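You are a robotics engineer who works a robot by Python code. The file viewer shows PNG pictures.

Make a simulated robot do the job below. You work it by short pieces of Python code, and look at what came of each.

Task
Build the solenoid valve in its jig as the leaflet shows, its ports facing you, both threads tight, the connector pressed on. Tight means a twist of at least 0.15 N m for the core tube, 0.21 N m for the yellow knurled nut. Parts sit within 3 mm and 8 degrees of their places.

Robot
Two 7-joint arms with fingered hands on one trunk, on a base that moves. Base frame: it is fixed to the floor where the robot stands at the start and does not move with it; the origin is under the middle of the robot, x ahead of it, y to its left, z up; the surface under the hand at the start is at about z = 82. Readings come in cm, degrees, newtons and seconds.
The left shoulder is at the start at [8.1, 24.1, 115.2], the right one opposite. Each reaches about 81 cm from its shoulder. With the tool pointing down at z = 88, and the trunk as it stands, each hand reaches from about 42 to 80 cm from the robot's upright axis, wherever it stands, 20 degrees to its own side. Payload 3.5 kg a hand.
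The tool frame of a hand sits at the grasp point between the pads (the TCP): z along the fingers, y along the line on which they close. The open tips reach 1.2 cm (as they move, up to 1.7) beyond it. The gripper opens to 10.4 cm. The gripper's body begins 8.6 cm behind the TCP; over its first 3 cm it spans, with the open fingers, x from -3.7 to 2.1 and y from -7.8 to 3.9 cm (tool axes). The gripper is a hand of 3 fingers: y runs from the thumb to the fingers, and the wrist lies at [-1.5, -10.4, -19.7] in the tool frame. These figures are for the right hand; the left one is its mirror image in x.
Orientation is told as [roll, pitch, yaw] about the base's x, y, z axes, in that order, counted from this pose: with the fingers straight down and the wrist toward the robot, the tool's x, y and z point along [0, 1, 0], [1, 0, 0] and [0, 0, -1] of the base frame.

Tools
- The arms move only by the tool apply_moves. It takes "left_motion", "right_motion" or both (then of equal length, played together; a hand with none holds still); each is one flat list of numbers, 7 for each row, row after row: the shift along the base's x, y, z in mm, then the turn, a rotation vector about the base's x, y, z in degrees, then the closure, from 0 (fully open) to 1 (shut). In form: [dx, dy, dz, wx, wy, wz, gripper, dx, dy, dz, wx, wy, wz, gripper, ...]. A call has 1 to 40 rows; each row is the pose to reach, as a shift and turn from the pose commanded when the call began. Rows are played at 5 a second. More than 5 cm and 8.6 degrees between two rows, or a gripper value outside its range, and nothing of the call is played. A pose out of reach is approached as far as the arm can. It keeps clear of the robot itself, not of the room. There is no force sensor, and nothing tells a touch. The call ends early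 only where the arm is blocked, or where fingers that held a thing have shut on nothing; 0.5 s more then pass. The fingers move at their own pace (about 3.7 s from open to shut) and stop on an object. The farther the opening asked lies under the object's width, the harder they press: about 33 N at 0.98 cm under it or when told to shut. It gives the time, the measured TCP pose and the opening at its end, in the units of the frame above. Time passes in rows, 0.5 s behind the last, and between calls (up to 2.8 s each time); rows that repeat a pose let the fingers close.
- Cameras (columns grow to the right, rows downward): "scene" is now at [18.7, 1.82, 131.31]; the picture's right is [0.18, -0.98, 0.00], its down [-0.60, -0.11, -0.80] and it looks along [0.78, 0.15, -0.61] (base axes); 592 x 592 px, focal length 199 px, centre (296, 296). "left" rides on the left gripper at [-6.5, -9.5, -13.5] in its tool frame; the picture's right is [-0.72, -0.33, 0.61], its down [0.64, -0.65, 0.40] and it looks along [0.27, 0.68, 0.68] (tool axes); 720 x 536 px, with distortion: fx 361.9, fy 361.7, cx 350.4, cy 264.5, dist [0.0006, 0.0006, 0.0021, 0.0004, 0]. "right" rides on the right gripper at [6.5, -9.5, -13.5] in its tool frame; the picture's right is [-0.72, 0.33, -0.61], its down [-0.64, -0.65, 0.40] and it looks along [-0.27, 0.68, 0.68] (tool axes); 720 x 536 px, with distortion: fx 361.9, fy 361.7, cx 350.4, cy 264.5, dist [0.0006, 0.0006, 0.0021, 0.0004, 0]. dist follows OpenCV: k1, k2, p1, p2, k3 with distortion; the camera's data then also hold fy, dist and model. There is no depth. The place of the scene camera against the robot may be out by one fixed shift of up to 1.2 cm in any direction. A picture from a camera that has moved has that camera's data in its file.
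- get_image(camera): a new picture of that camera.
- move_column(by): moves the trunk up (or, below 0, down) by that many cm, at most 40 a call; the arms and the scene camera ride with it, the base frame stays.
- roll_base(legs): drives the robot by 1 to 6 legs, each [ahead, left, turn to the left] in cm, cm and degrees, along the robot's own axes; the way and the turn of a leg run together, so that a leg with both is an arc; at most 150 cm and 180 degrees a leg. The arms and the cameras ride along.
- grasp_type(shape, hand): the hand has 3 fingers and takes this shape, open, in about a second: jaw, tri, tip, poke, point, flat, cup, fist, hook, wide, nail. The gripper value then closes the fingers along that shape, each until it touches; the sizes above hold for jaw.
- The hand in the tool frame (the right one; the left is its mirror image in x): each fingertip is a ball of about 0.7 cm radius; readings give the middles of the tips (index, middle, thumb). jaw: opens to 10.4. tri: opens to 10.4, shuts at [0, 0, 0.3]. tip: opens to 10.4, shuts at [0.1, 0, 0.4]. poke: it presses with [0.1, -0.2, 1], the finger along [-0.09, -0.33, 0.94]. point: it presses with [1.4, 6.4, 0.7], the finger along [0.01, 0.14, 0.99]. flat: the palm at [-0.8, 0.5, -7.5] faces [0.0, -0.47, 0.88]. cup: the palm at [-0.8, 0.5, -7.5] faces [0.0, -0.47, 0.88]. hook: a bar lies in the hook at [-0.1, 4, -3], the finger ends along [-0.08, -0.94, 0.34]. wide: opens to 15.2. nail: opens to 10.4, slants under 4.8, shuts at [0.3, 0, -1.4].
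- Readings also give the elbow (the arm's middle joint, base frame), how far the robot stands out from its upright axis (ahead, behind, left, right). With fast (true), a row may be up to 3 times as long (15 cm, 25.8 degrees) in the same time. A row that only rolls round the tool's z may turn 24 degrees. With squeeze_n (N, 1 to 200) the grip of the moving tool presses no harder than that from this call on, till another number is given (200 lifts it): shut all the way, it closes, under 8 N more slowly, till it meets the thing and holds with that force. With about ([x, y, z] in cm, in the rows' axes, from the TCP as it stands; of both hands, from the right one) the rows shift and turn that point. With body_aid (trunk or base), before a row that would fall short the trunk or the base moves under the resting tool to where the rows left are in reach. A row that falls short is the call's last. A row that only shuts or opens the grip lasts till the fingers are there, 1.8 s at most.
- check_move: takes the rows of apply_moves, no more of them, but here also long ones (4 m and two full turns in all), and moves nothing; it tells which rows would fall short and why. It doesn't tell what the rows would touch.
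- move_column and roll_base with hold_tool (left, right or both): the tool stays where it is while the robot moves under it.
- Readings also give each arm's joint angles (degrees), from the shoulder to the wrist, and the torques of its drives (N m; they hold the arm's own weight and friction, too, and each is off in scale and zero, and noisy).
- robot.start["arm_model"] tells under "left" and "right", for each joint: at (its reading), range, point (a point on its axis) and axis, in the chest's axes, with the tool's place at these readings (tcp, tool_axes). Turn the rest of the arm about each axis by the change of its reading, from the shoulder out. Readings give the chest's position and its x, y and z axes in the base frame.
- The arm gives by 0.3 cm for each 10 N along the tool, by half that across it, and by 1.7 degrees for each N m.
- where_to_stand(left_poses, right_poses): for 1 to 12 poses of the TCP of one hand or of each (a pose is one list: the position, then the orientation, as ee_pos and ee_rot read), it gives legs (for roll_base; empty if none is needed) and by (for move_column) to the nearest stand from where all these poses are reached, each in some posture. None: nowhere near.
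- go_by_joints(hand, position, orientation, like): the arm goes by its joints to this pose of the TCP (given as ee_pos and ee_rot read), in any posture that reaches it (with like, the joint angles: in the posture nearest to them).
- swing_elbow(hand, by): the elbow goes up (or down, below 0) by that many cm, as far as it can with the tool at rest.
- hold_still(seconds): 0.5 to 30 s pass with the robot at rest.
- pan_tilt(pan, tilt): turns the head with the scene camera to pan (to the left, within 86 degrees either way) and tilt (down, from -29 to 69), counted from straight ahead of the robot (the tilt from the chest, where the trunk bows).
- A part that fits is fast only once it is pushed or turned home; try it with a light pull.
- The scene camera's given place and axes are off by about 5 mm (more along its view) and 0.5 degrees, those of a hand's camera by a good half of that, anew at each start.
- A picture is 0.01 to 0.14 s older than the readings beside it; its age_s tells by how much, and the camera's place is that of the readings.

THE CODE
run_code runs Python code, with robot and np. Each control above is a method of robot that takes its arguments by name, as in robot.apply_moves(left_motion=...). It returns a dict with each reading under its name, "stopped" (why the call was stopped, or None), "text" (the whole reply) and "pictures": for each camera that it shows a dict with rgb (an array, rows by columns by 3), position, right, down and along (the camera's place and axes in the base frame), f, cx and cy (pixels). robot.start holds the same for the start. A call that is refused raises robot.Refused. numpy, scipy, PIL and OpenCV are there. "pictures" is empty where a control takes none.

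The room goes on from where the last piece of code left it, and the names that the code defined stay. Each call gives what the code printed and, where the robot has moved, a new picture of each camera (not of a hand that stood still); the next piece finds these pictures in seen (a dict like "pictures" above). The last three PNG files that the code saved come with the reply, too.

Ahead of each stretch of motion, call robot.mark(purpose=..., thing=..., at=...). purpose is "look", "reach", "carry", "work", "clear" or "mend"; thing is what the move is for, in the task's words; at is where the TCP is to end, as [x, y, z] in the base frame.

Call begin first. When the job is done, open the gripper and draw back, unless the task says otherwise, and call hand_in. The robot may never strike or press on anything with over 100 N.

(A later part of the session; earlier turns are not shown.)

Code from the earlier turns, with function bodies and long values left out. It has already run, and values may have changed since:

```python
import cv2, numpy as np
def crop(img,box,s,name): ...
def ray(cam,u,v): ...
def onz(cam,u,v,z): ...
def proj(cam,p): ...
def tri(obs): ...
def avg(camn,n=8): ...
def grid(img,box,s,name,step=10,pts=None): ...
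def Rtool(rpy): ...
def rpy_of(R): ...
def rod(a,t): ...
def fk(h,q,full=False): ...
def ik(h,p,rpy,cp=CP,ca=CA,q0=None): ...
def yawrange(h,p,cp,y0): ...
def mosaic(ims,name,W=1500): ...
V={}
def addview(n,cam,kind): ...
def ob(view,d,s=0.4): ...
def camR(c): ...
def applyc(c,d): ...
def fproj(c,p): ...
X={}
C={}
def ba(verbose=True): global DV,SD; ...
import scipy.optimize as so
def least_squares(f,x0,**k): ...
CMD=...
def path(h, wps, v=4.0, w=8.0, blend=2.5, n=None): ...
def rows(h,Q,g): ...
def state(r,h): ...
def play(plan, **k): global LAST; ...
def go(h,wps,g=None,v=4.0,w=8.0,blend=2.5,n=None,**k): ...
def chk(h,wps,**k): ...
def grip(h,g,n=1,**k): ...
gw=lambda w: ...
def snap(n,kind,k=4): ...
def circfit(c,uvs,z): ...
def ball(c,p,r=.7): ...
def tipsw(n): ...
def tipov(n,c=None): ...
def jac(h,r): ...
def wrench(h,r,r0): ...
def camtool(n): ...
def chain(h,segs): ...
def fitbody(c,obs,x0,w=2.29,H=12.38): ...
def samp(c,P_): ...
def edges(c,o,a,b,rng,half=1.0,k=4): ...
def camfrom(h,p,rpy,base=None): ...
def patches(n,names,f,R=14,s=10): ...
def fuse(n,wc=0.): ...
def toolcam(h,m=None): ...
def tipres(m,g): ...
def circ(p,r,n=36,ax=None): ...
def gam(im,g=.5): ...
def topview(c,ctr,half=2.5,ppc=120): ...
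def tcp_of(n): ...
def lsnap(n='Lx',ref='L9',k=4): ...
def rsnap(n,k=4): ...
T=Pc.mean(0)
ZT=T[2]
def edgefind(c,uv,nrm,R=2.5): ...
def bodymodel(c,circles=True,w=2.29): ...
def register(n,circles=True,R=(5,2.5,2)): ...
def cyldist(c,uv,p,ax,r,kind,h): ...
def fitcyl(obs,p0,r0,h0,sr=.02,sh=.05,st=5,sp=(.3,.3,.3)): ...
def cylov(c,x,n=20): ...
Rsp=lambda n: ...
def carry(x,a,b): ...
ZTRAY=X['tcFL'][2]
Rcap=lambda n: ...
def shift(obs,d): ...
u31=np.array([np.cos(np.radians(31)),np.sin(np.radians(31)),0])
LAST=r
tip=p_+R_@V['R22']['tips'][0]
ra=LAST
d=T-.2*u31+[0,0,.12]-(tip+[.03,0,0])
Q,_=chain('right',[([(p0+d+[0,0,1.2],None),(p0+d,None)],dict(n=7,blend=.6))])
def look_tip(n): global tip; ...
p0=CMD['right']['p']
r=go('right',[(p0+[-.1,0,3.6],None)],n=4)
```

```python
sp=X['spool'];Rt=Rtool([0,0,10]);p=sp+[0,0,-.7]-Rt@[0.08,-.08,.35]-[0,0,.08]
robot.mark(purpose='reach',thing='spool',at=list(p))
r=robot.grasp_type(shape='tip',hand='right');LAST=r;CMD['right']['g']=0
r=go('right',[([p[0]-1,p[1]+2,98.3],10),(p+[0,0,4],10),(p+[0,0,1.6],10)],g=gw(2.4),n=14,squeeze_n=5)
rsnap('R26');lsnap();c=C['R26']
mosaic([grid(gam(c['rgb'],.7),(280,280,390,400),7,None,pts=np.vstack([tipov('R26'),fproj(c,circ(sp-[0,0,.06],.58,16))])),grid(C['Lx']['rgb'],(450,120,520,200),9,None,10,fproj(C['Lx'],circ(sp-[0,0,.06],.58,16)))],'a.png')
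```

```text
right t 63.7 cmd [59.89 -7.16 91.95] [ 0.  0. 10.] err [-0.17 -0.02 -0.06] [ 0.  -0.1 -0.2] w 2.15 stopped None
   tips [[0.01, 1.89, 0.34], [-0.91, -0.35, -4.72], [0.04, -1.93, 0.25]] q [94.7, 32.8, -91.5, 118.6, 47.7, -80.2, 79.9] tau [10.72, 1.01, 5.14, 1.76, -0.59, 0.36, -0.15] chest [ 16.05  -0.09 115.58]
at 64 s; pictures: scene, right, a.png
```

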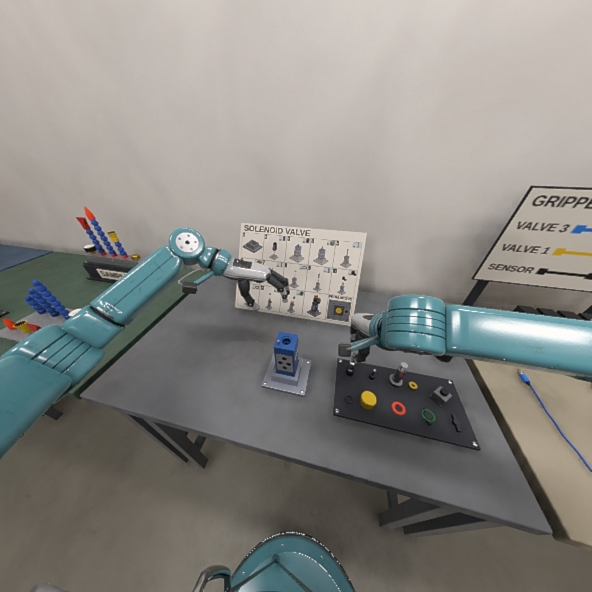

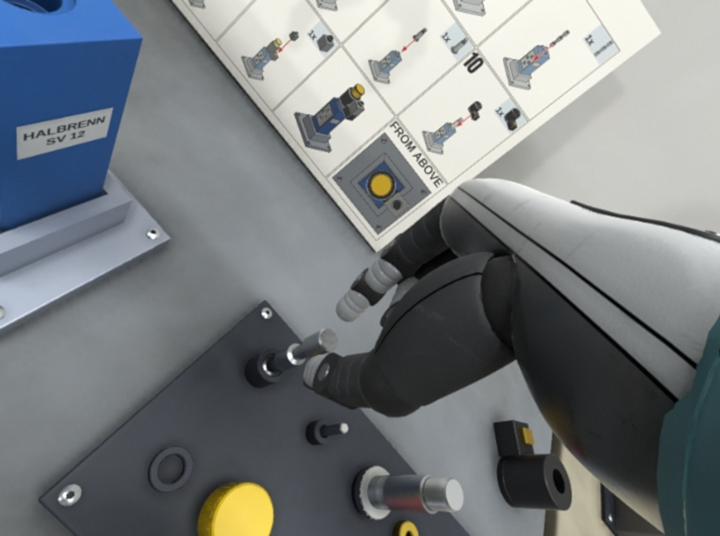

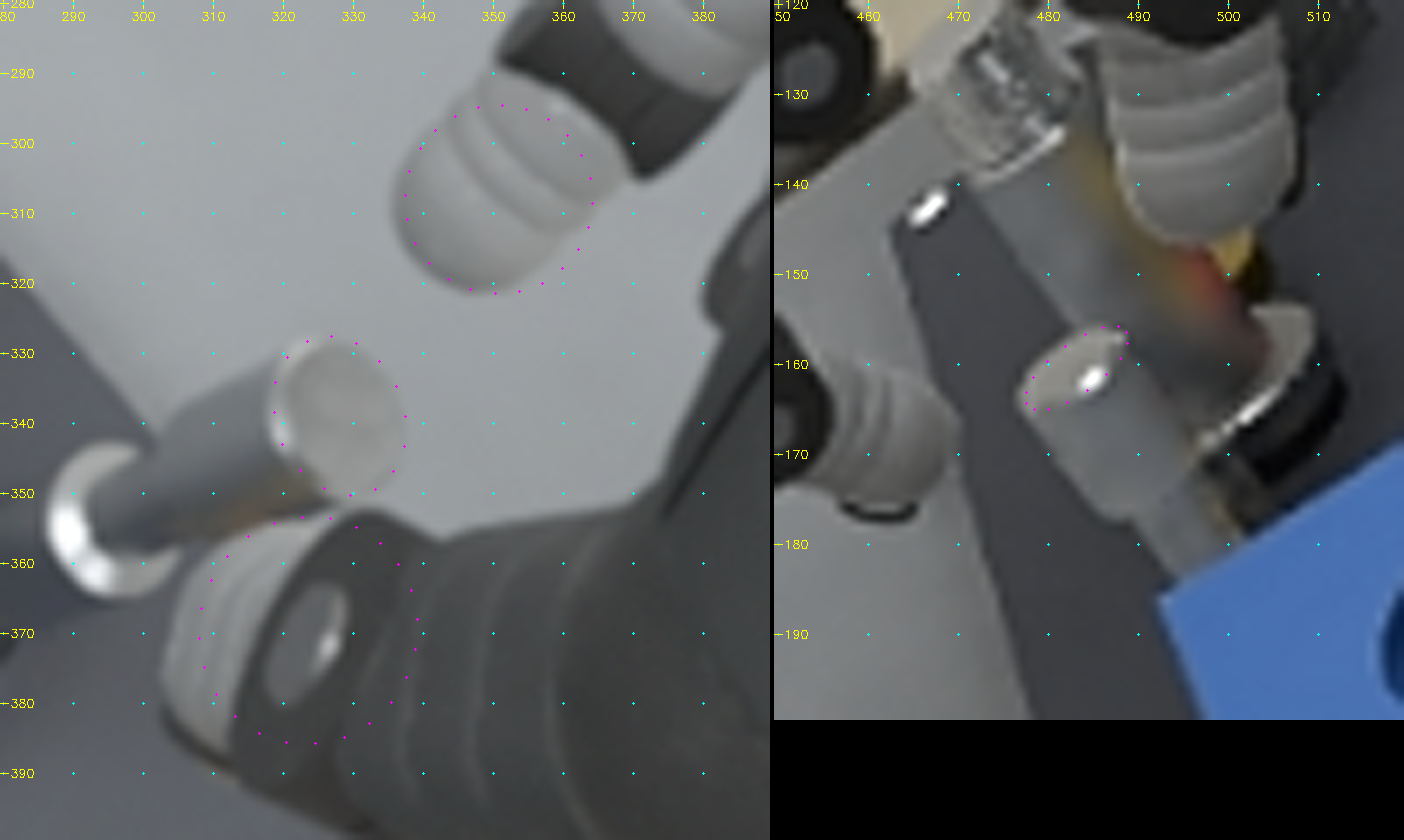

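```python
p_,R_=tcp_of('R26');s_=onz(C['R26'],327.6,339.2,sp[2]-.06);s_[2]=sp[2]-.7
d=s_-(p_+R_@[0.08,-.08,.35]);print(d)
assert np.abs(d[:2]).max()<.3
r=go('right',[(CMD['right']['p']+d,None)],n=3)
r=grip('right',1.0,n=2,squeeze_n=5)
rsnap('R27');lsnap();a=grid(gam(C['R27']['rgb'],.7),(250,280,390,400),6,None);b=grid(C['Lx']['rgb'],(450,120,520,200),9,None,10)
mosaic([a,b],'a.png')
assert r['right_gripper_width']>.3
robot.mark(purpose='carry',thing='spool',at=[T[0],T[1],97])
p0=CMD['right']['p'];L_=p0[2]+.05-ZTRAY;p=np.r_[T[:2],ZT+L_+.3]-Rtool([0,0,10])@[0.08,-.08,0]+[.05,.04,0]
Q,_=chain('right',[([(p0+[0,0,2.8],None)],dict(n=4)),([(p0+[0,0,12.5],None),([p[0],p[1]-6,p[2]+1.3],None),(p+[0,0,1.2],None),(p,None)],dict(blend=3,v=2.6))])
r=play({'right':(Q,None)})
rsnap('R28');lsnap();register('R28');register('Lx')
mosaic([grid(gam(C['R28']['rgb'],.7),(235,315,360,395),7,None),grid(gam(C['Lx']['rgb'],.7),(430,30,580,210),4,None)],'b.png')
```

```text
[ 0.11 -0.   -1.39]
right t 64.6 cmd [60.01 -7.17 90.55] [ 0.  0. 10.] err [-0.13 -0.04  0.06] [ 0.1  0.  -0.3] w 2.15 stopped None
   tips [[0.01, 1.89, 0.34], [-0.91, -0.35, -4.72], [0.04, -1.93, 0.25]] q [93.2, 32.6, -92.3, 117.7, 45.8, -79.1, 80.0] tau [10.98, 0.49, 5.61, 1.89, -0.61, 0.39, -0.18] chest [ 16.05  -0.09 115.58]
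right t 66.1 cmd [60.01 -7.17 90.55] [ 0.  0. 10.] err [-0.13 -0.03  0.08] [ 0.1  0.  -0.3] w 0.31 stopped None
   tips [[0.07, 1.01, 0.52], [-0.82, -0.27, -5.21], [-0.01, -1.15, 0.46]] q [93.2, 32.6, -92.3, 117.7, 45.8, -79.1, 80.1] tau [11.35, 0.51, 5.78, 2.02, -0.52, 0.26, -0.23] chest [ 16.04  -0.09 115.58]
right t 69.7 cmd [ 57.25   8.81 103.72] [ 0.  0. 10.] err [-0.05  0.2  -0.03] [ 0.1  0.  -0.3] w 0.28 stopped None
   tips [[0.07, 1.01, 0.52], [-0.87, -0.19, -5.79], [0.01, -1.17, 0.3]] q [108.9, 1.7, -83.5, 98.0, 62.9, -92.7, 84.8] tau [11.44, 1.55, 5.84, 1.03, -0.73, 0.42, -0.16] chest [ 16.05  -0.1  115.62]
R28 reg [ 0.03  0.02 -0.01 -0.03 -0.02 -0.01] n 154 inl 145 med 0.11
Lx reg [ 0.06 -0.05  0.08 -0.17  0.01  0.03] n 138 inl 133 med 0.19
at 70 s; pictures: scene, right, a.png, b.png
```

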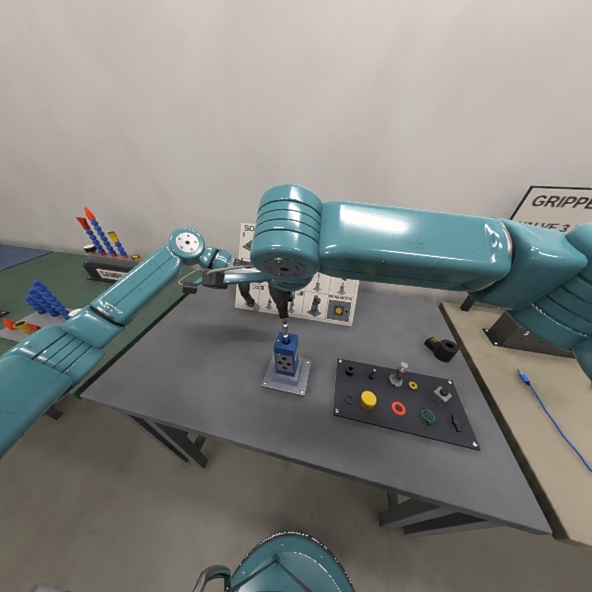

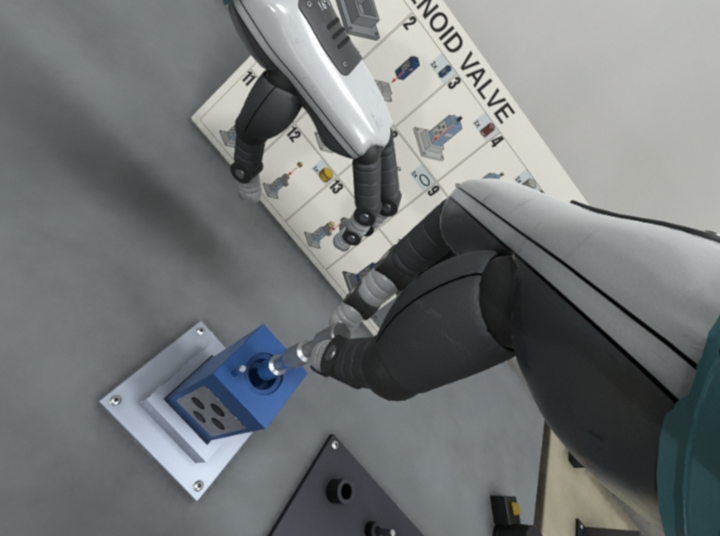

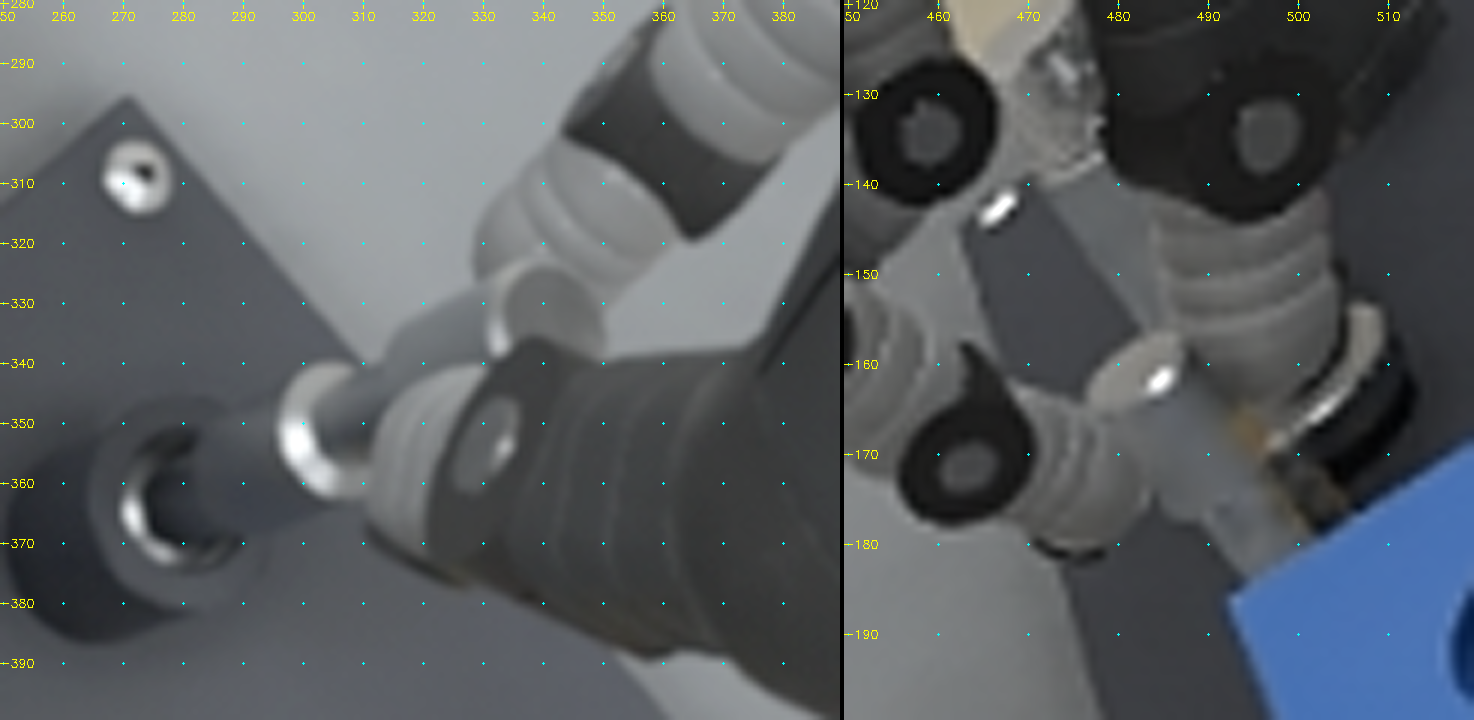

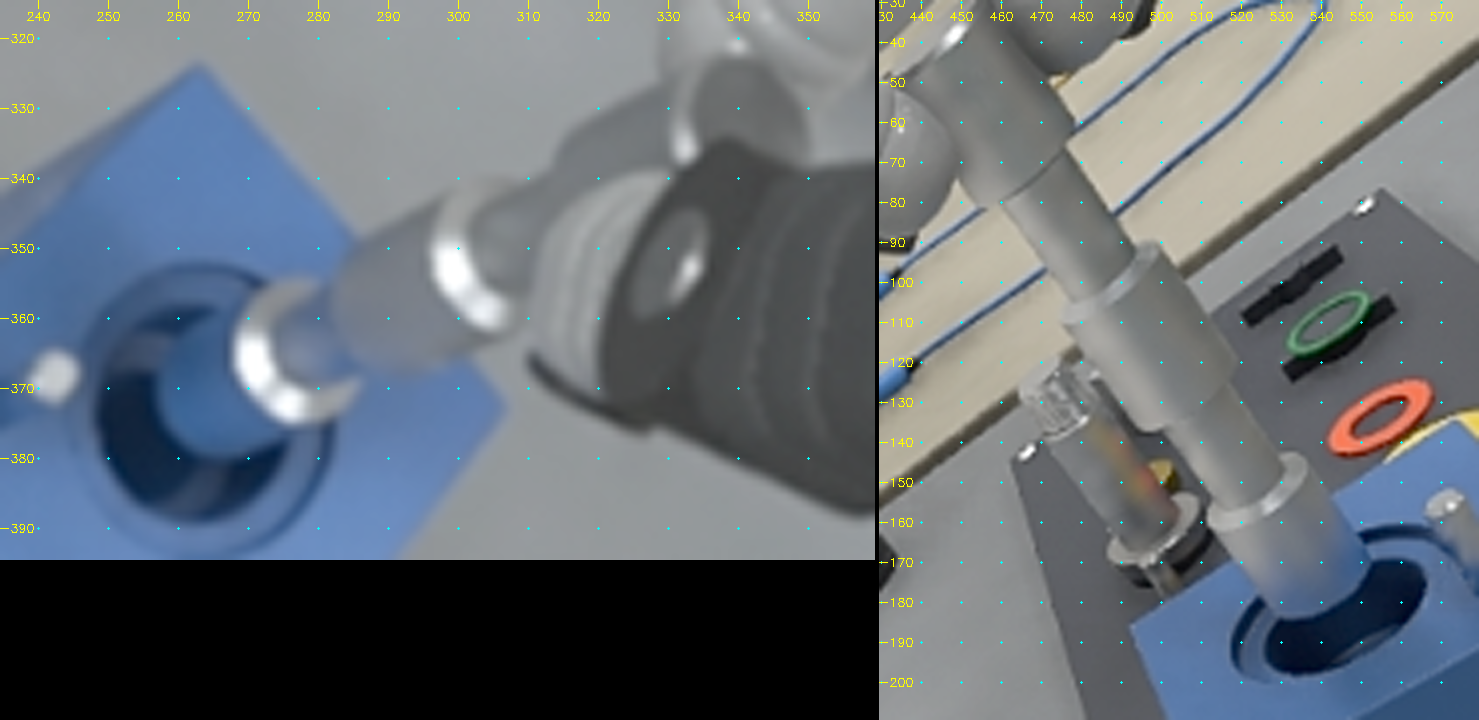

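```python
def axof(x):
    ax=np.array([np.radians(x[3]),np.radians(x[4]),1]);return ax/np.linalg.norm(ax)
def revmodel(c,x,sil,rims):
    ax=axof(x);Pp=[];Tg=[];d=c['position']-x[:3];d=d-ax*(d@ax);D=np.linalg.norm(d);d/=D;n=np.cross(ax,d)
    for h0,h1,r_ in sil:
        r_=r_+x[5]
        for h in np.arange(h0,h1+1e-6,.12):
            for s in(-1,1): Pp.append(x[:3]+ax*h+r_*(d*r_/D+s*n*np.sqrt(1-(r_/D)**2)));Tg.append(ax)
    for h,r_,side in rims:
        r_=r_+x[5]
        for t in np.radians(np.arange(-75,76,10)):
            for s in side: Pp.append(x[:3]+ax*h+r_*(s*d*np.cos(t)+n*np.sin(t)));Tg.append(-s*d*np.sin(t)+n*np.cos(t))
    return np.array(Pp),np.array(Tg)
def autofit(views,x0,sil,rims,R=(3,2,1.5),sig=(.3,.3,.3,4,4,.02),mask=None):
    x=np.array(x0,float);x0=x.copy()
    for R_ in R:
        dat={}
        for v in views:
            c=C[v];Pp,Tg=revmodel(c,x,sil,rims);uv=fproj(c,Pp);t=fproj(c,Pp+.01*Tg)-uv;t/=np.linalg.norm(t,axis=1)[:,None];nr=t[:,::-1]*[1,-1]
            s,g,A,B_=edgefind(c,uv,nr,R_);ok=(g>4)&(uv[:,1]>3)
            if mask is not None: ok&=mask(v,uv)
            dat[v]=(ok,(uv+nr*s[:,None])[ok],nr[ok])
        f=lambda x:np.concatenate([((fproj(C[v],revmodel(C[v],x,sil,rims)[0][o])-tg)*nr).sum(1)/.4 for v,(o,tg,nr) in dat.items()]+[(x-x0)/sig])
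        o=so.least_squares(f,x,loss='cauchy',f_scale=max(1,R_-.5));x=o.x
    e=o.fun[:-6]*.4;print('base-T',np.round(x[:3]-T,3).tolist(),'lean',x[3:5],'dr %.3f'%x[5],'n',{v:int(d[0].sum()) for v,d in dat.items()},'inl',(abs(e)<.6).sum(),'med %.2f'%np.median(abs(e)))
    return x
def revov(v,x,sil,rims): return fproj(C[v],revmodel(C[v],x,sil,rims)[0])
nothumb=lambda v,uv:(uv[:,0]<308)|(uv[:,1]<338) if v[0]=='R' else np.ones(len(uv),bool)
SS=[(.15,1.2,.575),(3.4,4.7,.575),(6.6,7.0,.575)];SR=[(.06,.575,(1,))]
x28=autofit(['R28','Lx'],np.r_[T+[0,0,.35],0,0,0],SS,SR,mask=nothumb)
mosaic([grid(gam(C['R28']['rgb'],.7),(235,315,360,395),7,None,pts=revov('R28',x28,SS,SR)),grid(gam(C['Lx']['rgb'],.7),(430,30,580,210),4,None,pts=revov('Lx',x28,SS,SR))],'b.png')
```

```text
base-T [-0.008, 0.105, 0.376] lean [0.7  0.44] dr 0.024 n {'R28': 50, 'Lx': 62} inl 104 med 0.10
at 70 s; pictures: b.png
```

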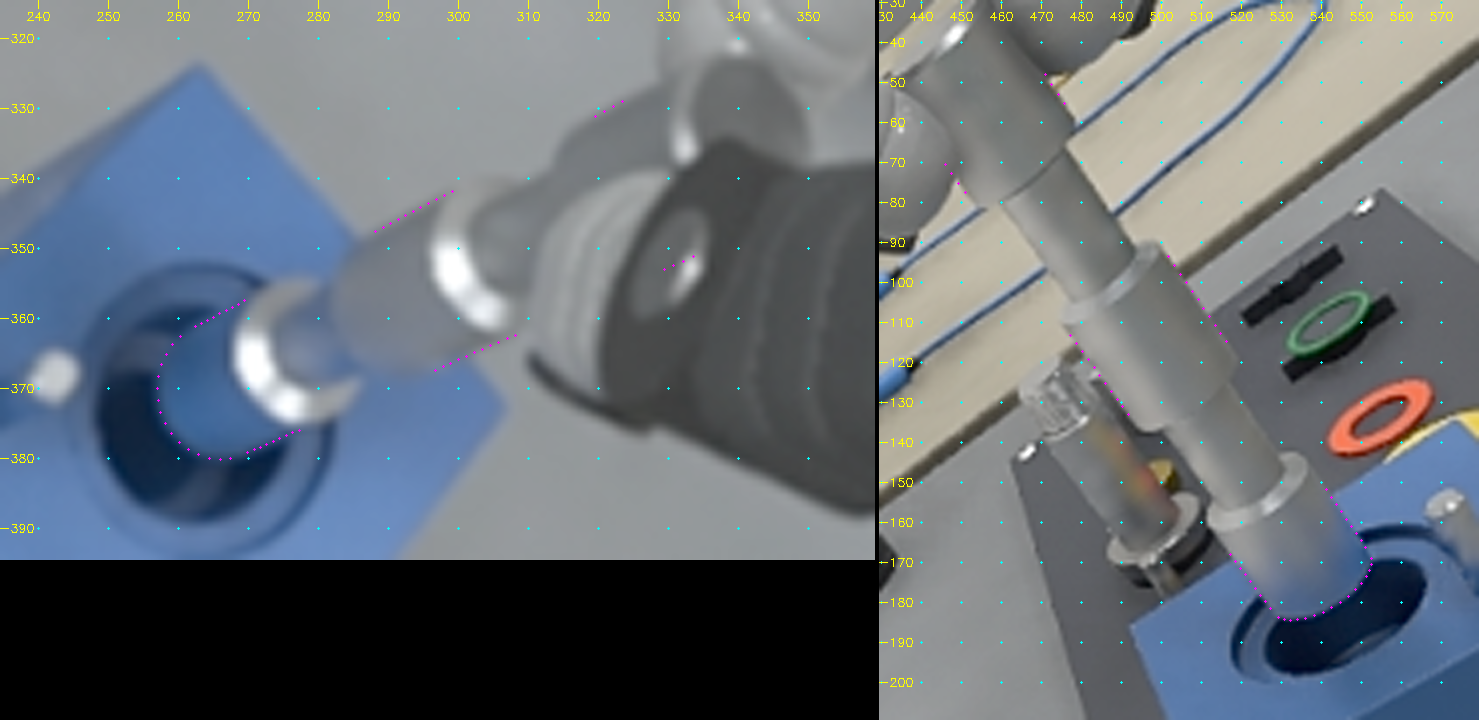

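```python
ra=LAST;p0=CMD['right']['p'];d=np.r_[T[:2]-x28[:2],0]
Q,_=chain('right',[([(p0+d+[0,0,-1.3],None)],dict(n=3)),([(p0+d+[0,0,-2.2],None)],dict(n=3))])
r=play({'right':(Q,None)});print(wrench('right',r,ra))
rsnap('R29');lsnap();register('R29');register('Lx')
SS2=[(3.4,4.7,.575),(6.6,7.0,.575)]
x29=autofit(['R29','Lx'],carry(x28,'R28','R29'),SS2,[(3.3,.575,(1,))],mask=nothumb);print(carry(x28,'R28','R29')[:3]-T)
mosaic([grid(gam(C['R29']['rgb'],.7),(235,315,360,395),7,None,pts=revov('R29',carry(x28,'R28','R29'),SS,SR)),grid(gam(C['Lx']['rgb'],.7),(430,30,580,210),4,None,pts=revov('Lx',carry(x28,'R28','R29'),SS,SR))],'b.png')
```

```text
right t 71.3 cmd [ 57.25   8.71 101.52] [ 0.  0. 10.] err [-0.08  0.07 -0.  ] [ 0.1  0.  -0.3] w 0.28 stopped None
   tips [[0.07, 1.01, 0.52], [-0.87, -0.19, -5.79], [0.01, -1.17, 0.3]] q [107.4, 2.3, -85.9, 99.5, 61.0, -91.1, 86.5] tau [11.06, 0.63, 6.16, 1.11, -0.72, 0.13, -0.23] chest [ 16.06  -0.08 115.56]
('hand exerts', array([-0.68,  2.62,  0.36, -0.77, -0.08, -0.4 ]), 'force only', array([-0.73, -0.84,  0.44]))
R29 reg [ 0.01 -0.1   0.01 -0.01 -0.02 -0.01] n 155 inl 148 med 0.11
Lx reg [ 0.08 -0.06  0.07 -0.21  0.01  0.04] n 141 inl 135 med 0.11
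base-T [0.002, -0.016, -1.938] lean [ 0.65 -0.19] dr 0.029 n {'R29': 34, 'Lx': 43} inl 71 med 0.13
[ 0.   -0.09 -1.85]
at 71 s; pictures: scene, right, b.png
```

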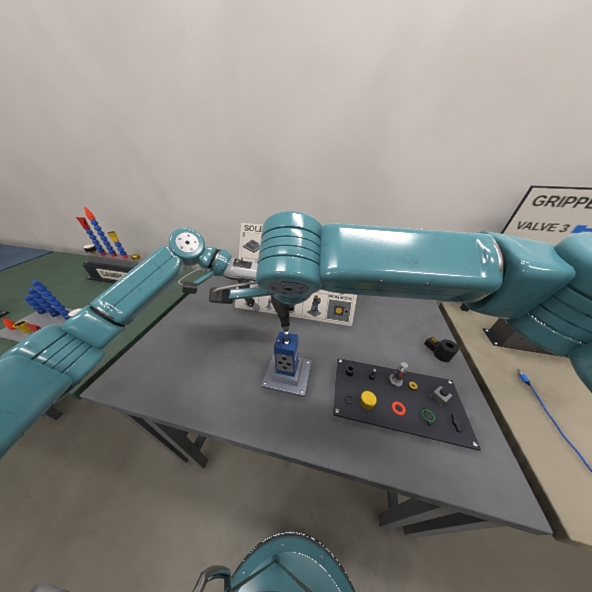

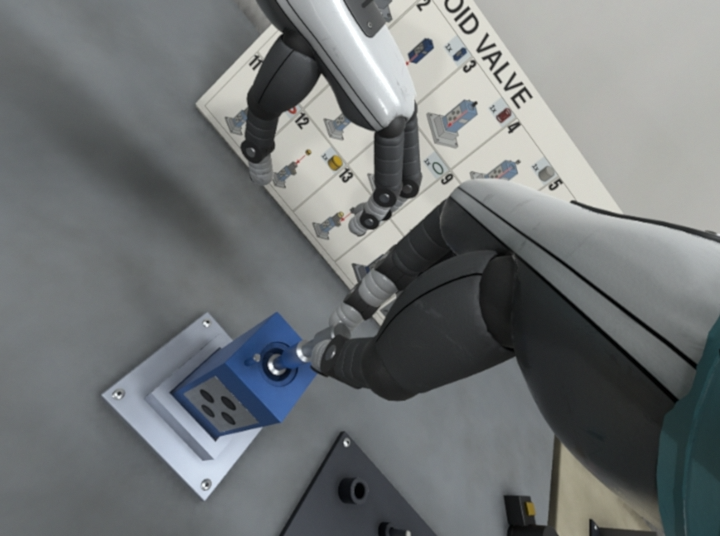

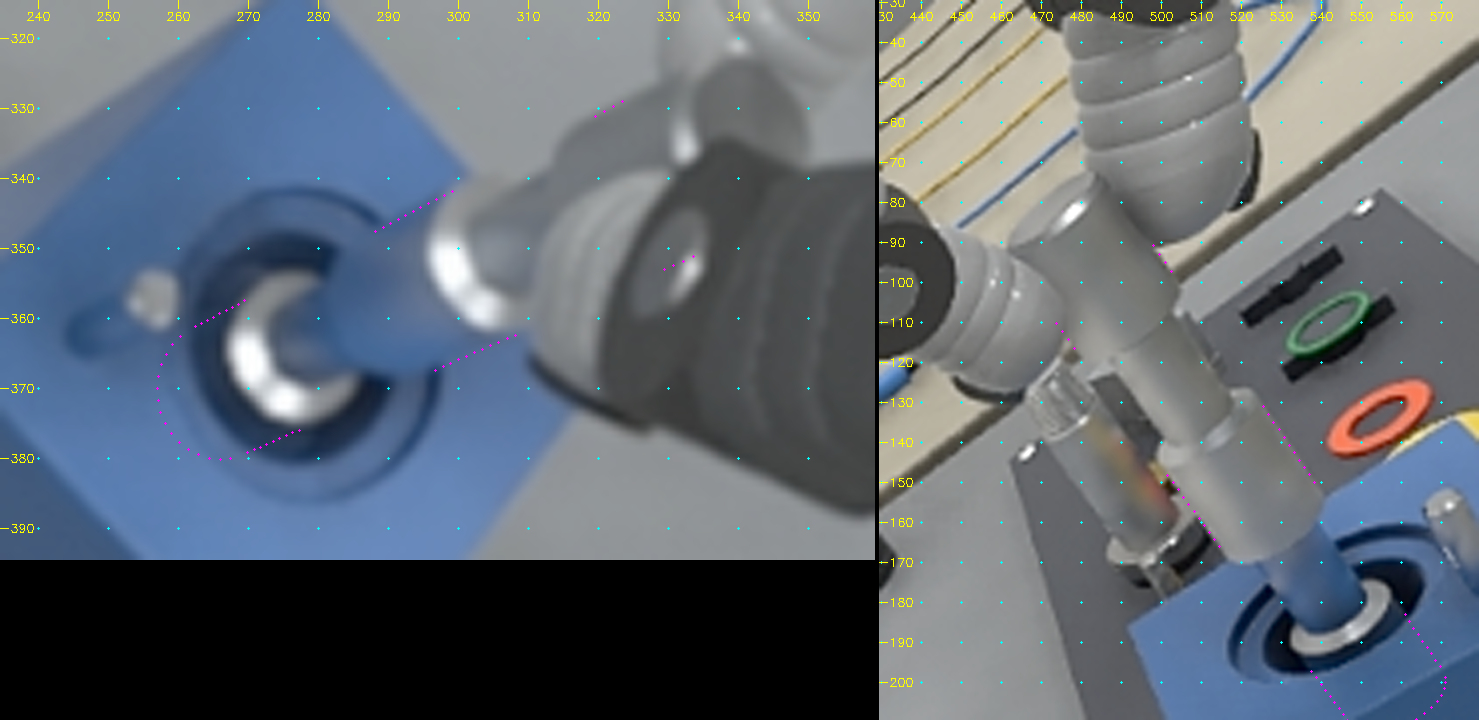

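```python
ra=LAST;p0=CMD['right']['p'];d=np.array([-.08,.03,0])
r=go('right',[(p0+d+[0,0,-1],None),(np.r_[(p0+d)[:2],97.05],None)],n=10,blend=.4);print(wrench('right',r,ra))
rsnap('R30');lsnap();register('R30');register('Lx')
x=carry(x29,'R29','R30');print(x[:3]-T)
mosaic([grid(gam(C['R30']['rgb'],.7),(275,305,380,395),7,None,pts=revov('R30',x,SS,SR)),grid(gam(C['Lx']['rgb'],.7),(490,120,600,220),7,None,pts=revov('Lx',x,SS,SR))],'b.png',1600)
```

```text
right t 73.7 cmd [57.17  8.74 97.05] [ 0.  0. 10.] err [0.05 0.07 0.07] [ 0.  -0.2 -0.2] w 0.28 stopped None
   tips [[0.07, 1.01, 0.52], [-0.87, -0.19, -5.79], [0.01, -1.17, 0.3]] q [102.7, 2.3, -89.7, 100.8, 55.7, -89.0, 89.0] tau [11.04, 0.99, 5.8, 1.17, -0.62, 0.27, -0.14] chest [ 16.05  -0.09 115.56]
('hand exerts', array([-0.1 , -1.39, -0.71,  0.43,  0.01,  0.15]), 'force only', array([ 0.13,  0.43, -0.81]))
R30 reg [ 0.04 -0.04 -0.   -0.03 -0.21 -0.01] n 130 inl 121 med 0.10
Lx reg [ 0.07 -0.2   0.07 -0.5   0.02  0.21] n 127 inl 113 med 0.20
[-0.14  0.07 -6.36]
at 74 s; pictures: scene, right, b.png
```

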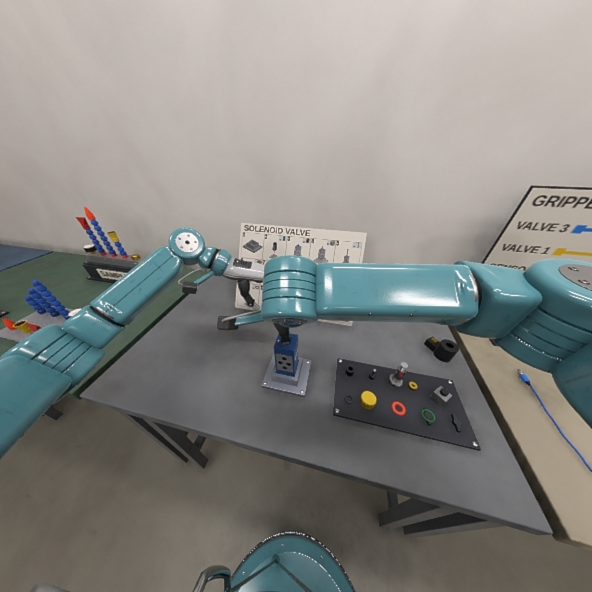

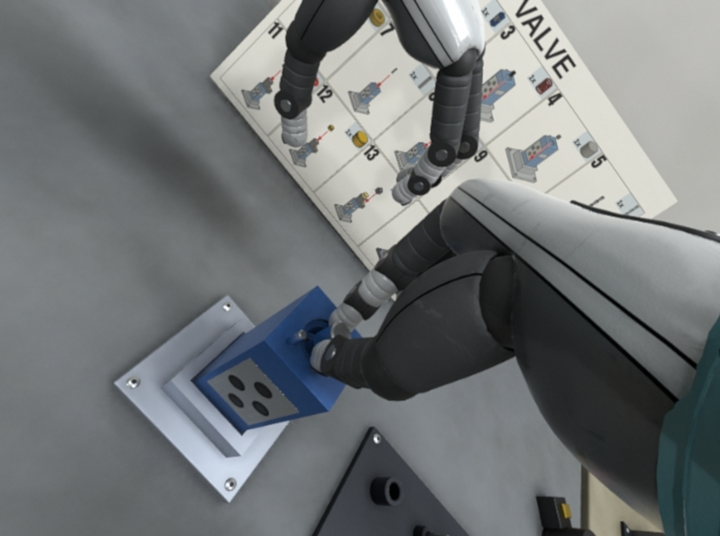

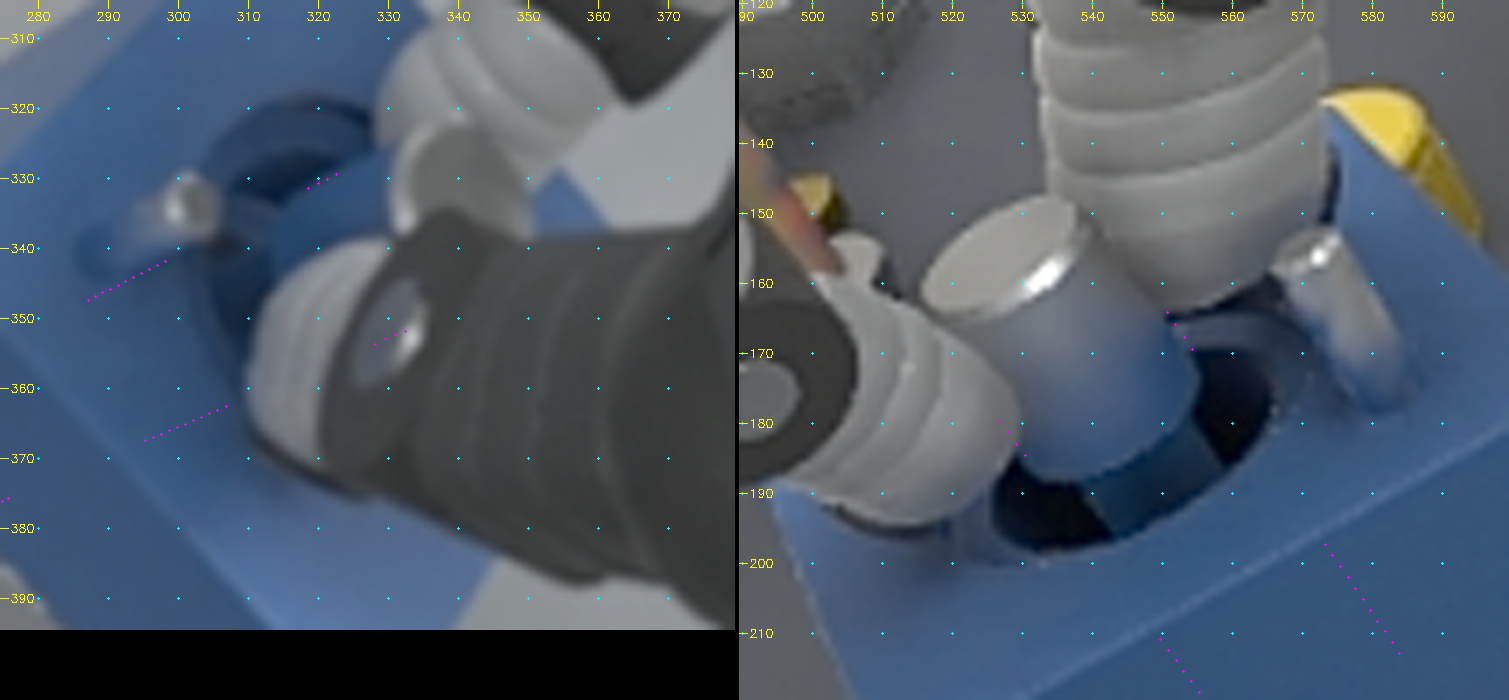

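```python
robot.mark(purpose='clear',thing='spool',at=list(CMD['right']['p']))
r=grip('right',gw(2.8))
rsnap('R31');lsnap();register('R31');register('Lx')
mosaic([grid(gam(C['R31']['rgb']),(285,305,365,375),9,None,5),grid(gam(C['Lx']['rgb']),(503,140,582,215),9,None,5)]+[gam(topview(C['R31'],T-[0,0,d],1.2,150)) for d in(1.2,1.4,1.6,1.8)],'b.png')
```

```text
right t 75.4 cmd [57.17  8.74 97.05] [ 0.  0. 10.] err [0.04 0.07 0.09] [ 0.1 -0.1 -0.3] w 2.87 stopped None
   tips [[0.0, 2.13, 0.42], [-0.9, -0.4, -4.9], [0.03, -2.19, 0.27]] q [102.7, 2.4, -89.7, 100.8, 55.7, -89.0, 89.0] tau [11.37, 0.56, 5.64, 1.02, -0.58, 0.2, -0.16] chest [ 16.05  -0.09 115.56]
R31 reg [ 0.04 -0.03 -0.01 -0.   -0.19 -0.03] n 145 inl 134 med 0.11
Lx reg [ 0.05 -0.08  0.04 -0.26  0.01  0.03] n 137 inl 128 med 0.11
at 75 s; pictures: scene, right, b.png
```

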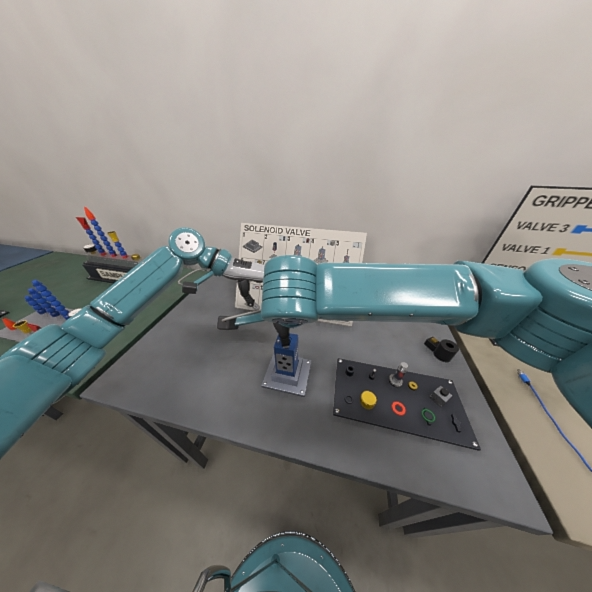

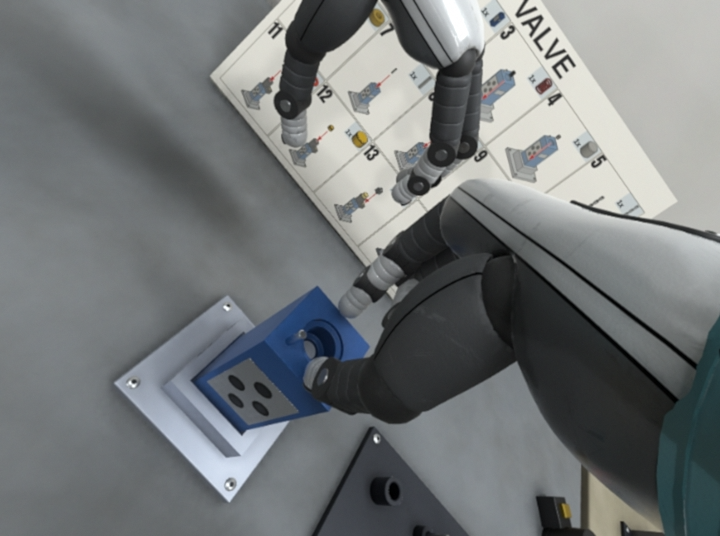

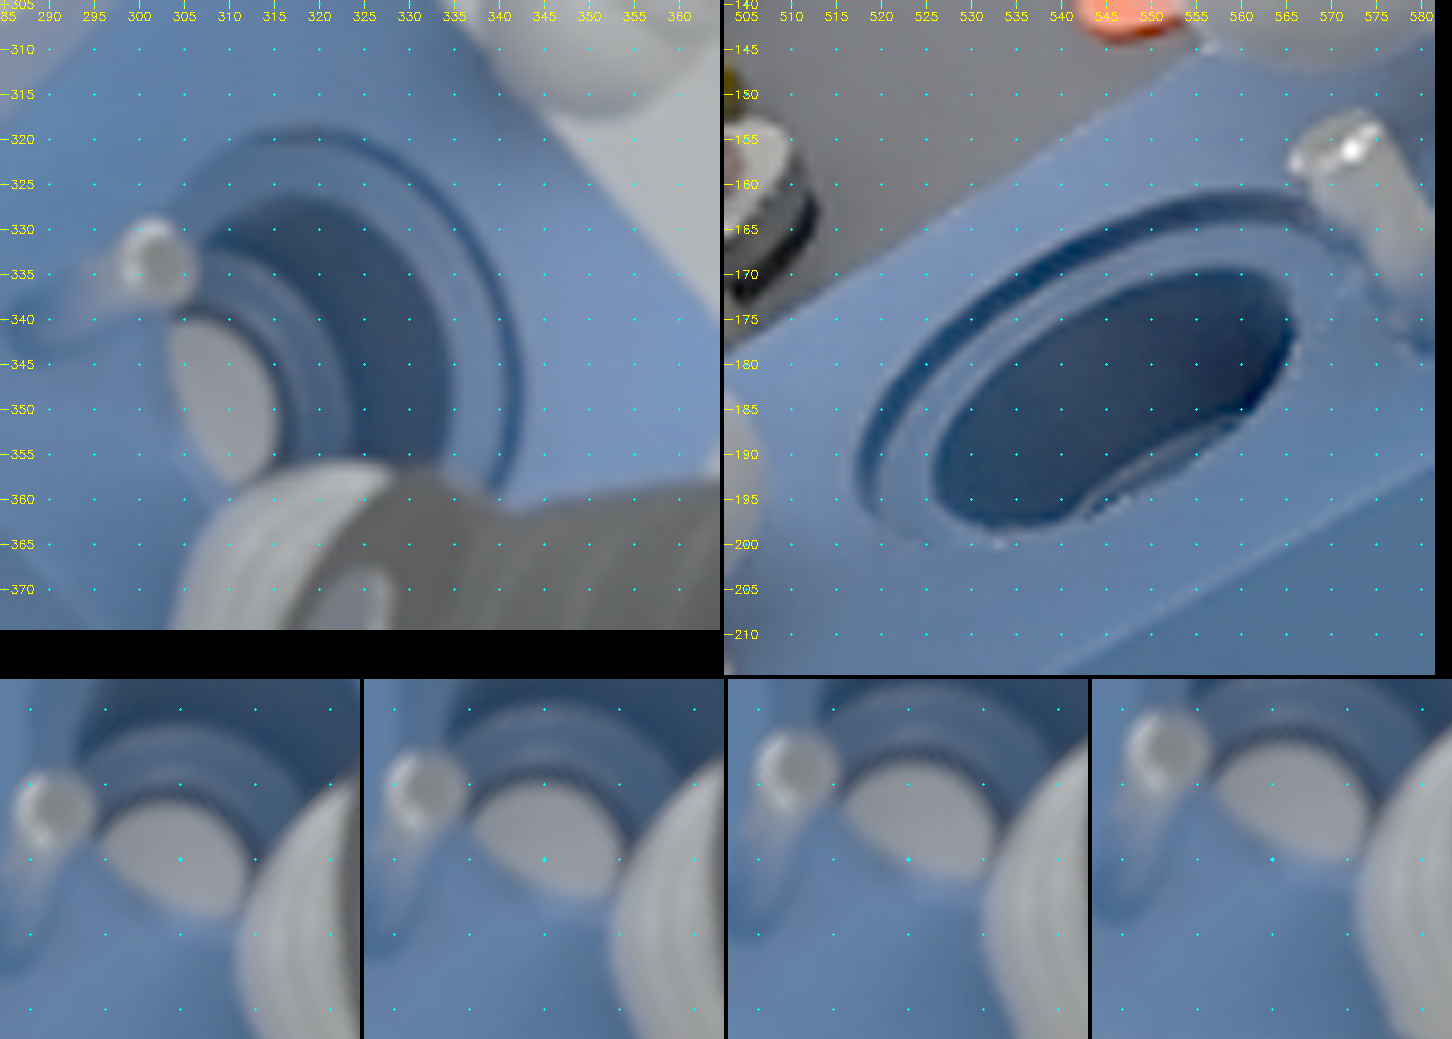

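```python
bu=X['bush'];print(bu,ZTRAY)
o=[0,0,-8];Rt=Rtool(o);p=np.r_[bu[:2],ZTRAY+1.27]-(Rt@[0.07,-.06,0])+[.08,0,0]
p0=CMD['right']['p']
robot.mark(purpose='reach',thing='brass bush',at=list(p))
r=go('right',[(p0+[0,0,2.3],None),([p[0],p[1]+2,97],o),([p[0],p[1],92],o),(p+[0,0,1.4],o)],v=3.8,g=gw(2.8))
rsnap('R32');lsnap();c=C['R32']
a=grid(gam(c['rgb'],.7),(280,280,390,400),7,None,pts=np.vstack([tipov('R32'),fproj(c,circ(bu,.93,16))]))
mosaic([a,grid(C['Lx']['rgb'],(450,90,550,180),7,None,20)],'a.png')
patches('R32',['trayFL','tcFL','pin','tube','washer','oring','sBR','trayFR'],'c.png',R=20,s=8)
```

```text
[ 58.72 -22.27  83.49] 82.66764125163603
right t 78.5 cmd [ 58.85 -22.35  85.34] [ 0.  0. -8.] err [-0.    0.09  0.11] [ 0.1  0.2 -0.1] w 2.87 stopped None
   tips [[0.0, 2.13, 0.42], [-0.89, -0.35, -4.78], [0.03, -2.19, 0.27]] q [89.2, 55.5, -99.0, 125.0, 36.9, -74.9, 88.4] tau [9.59, 1.53, 5.35, 2.54, -0.6, 0.12, -0.16] chest [ 16.06  -0.09 115.55]
at 78 s; pictures: scene, right, a.png, c.png
```

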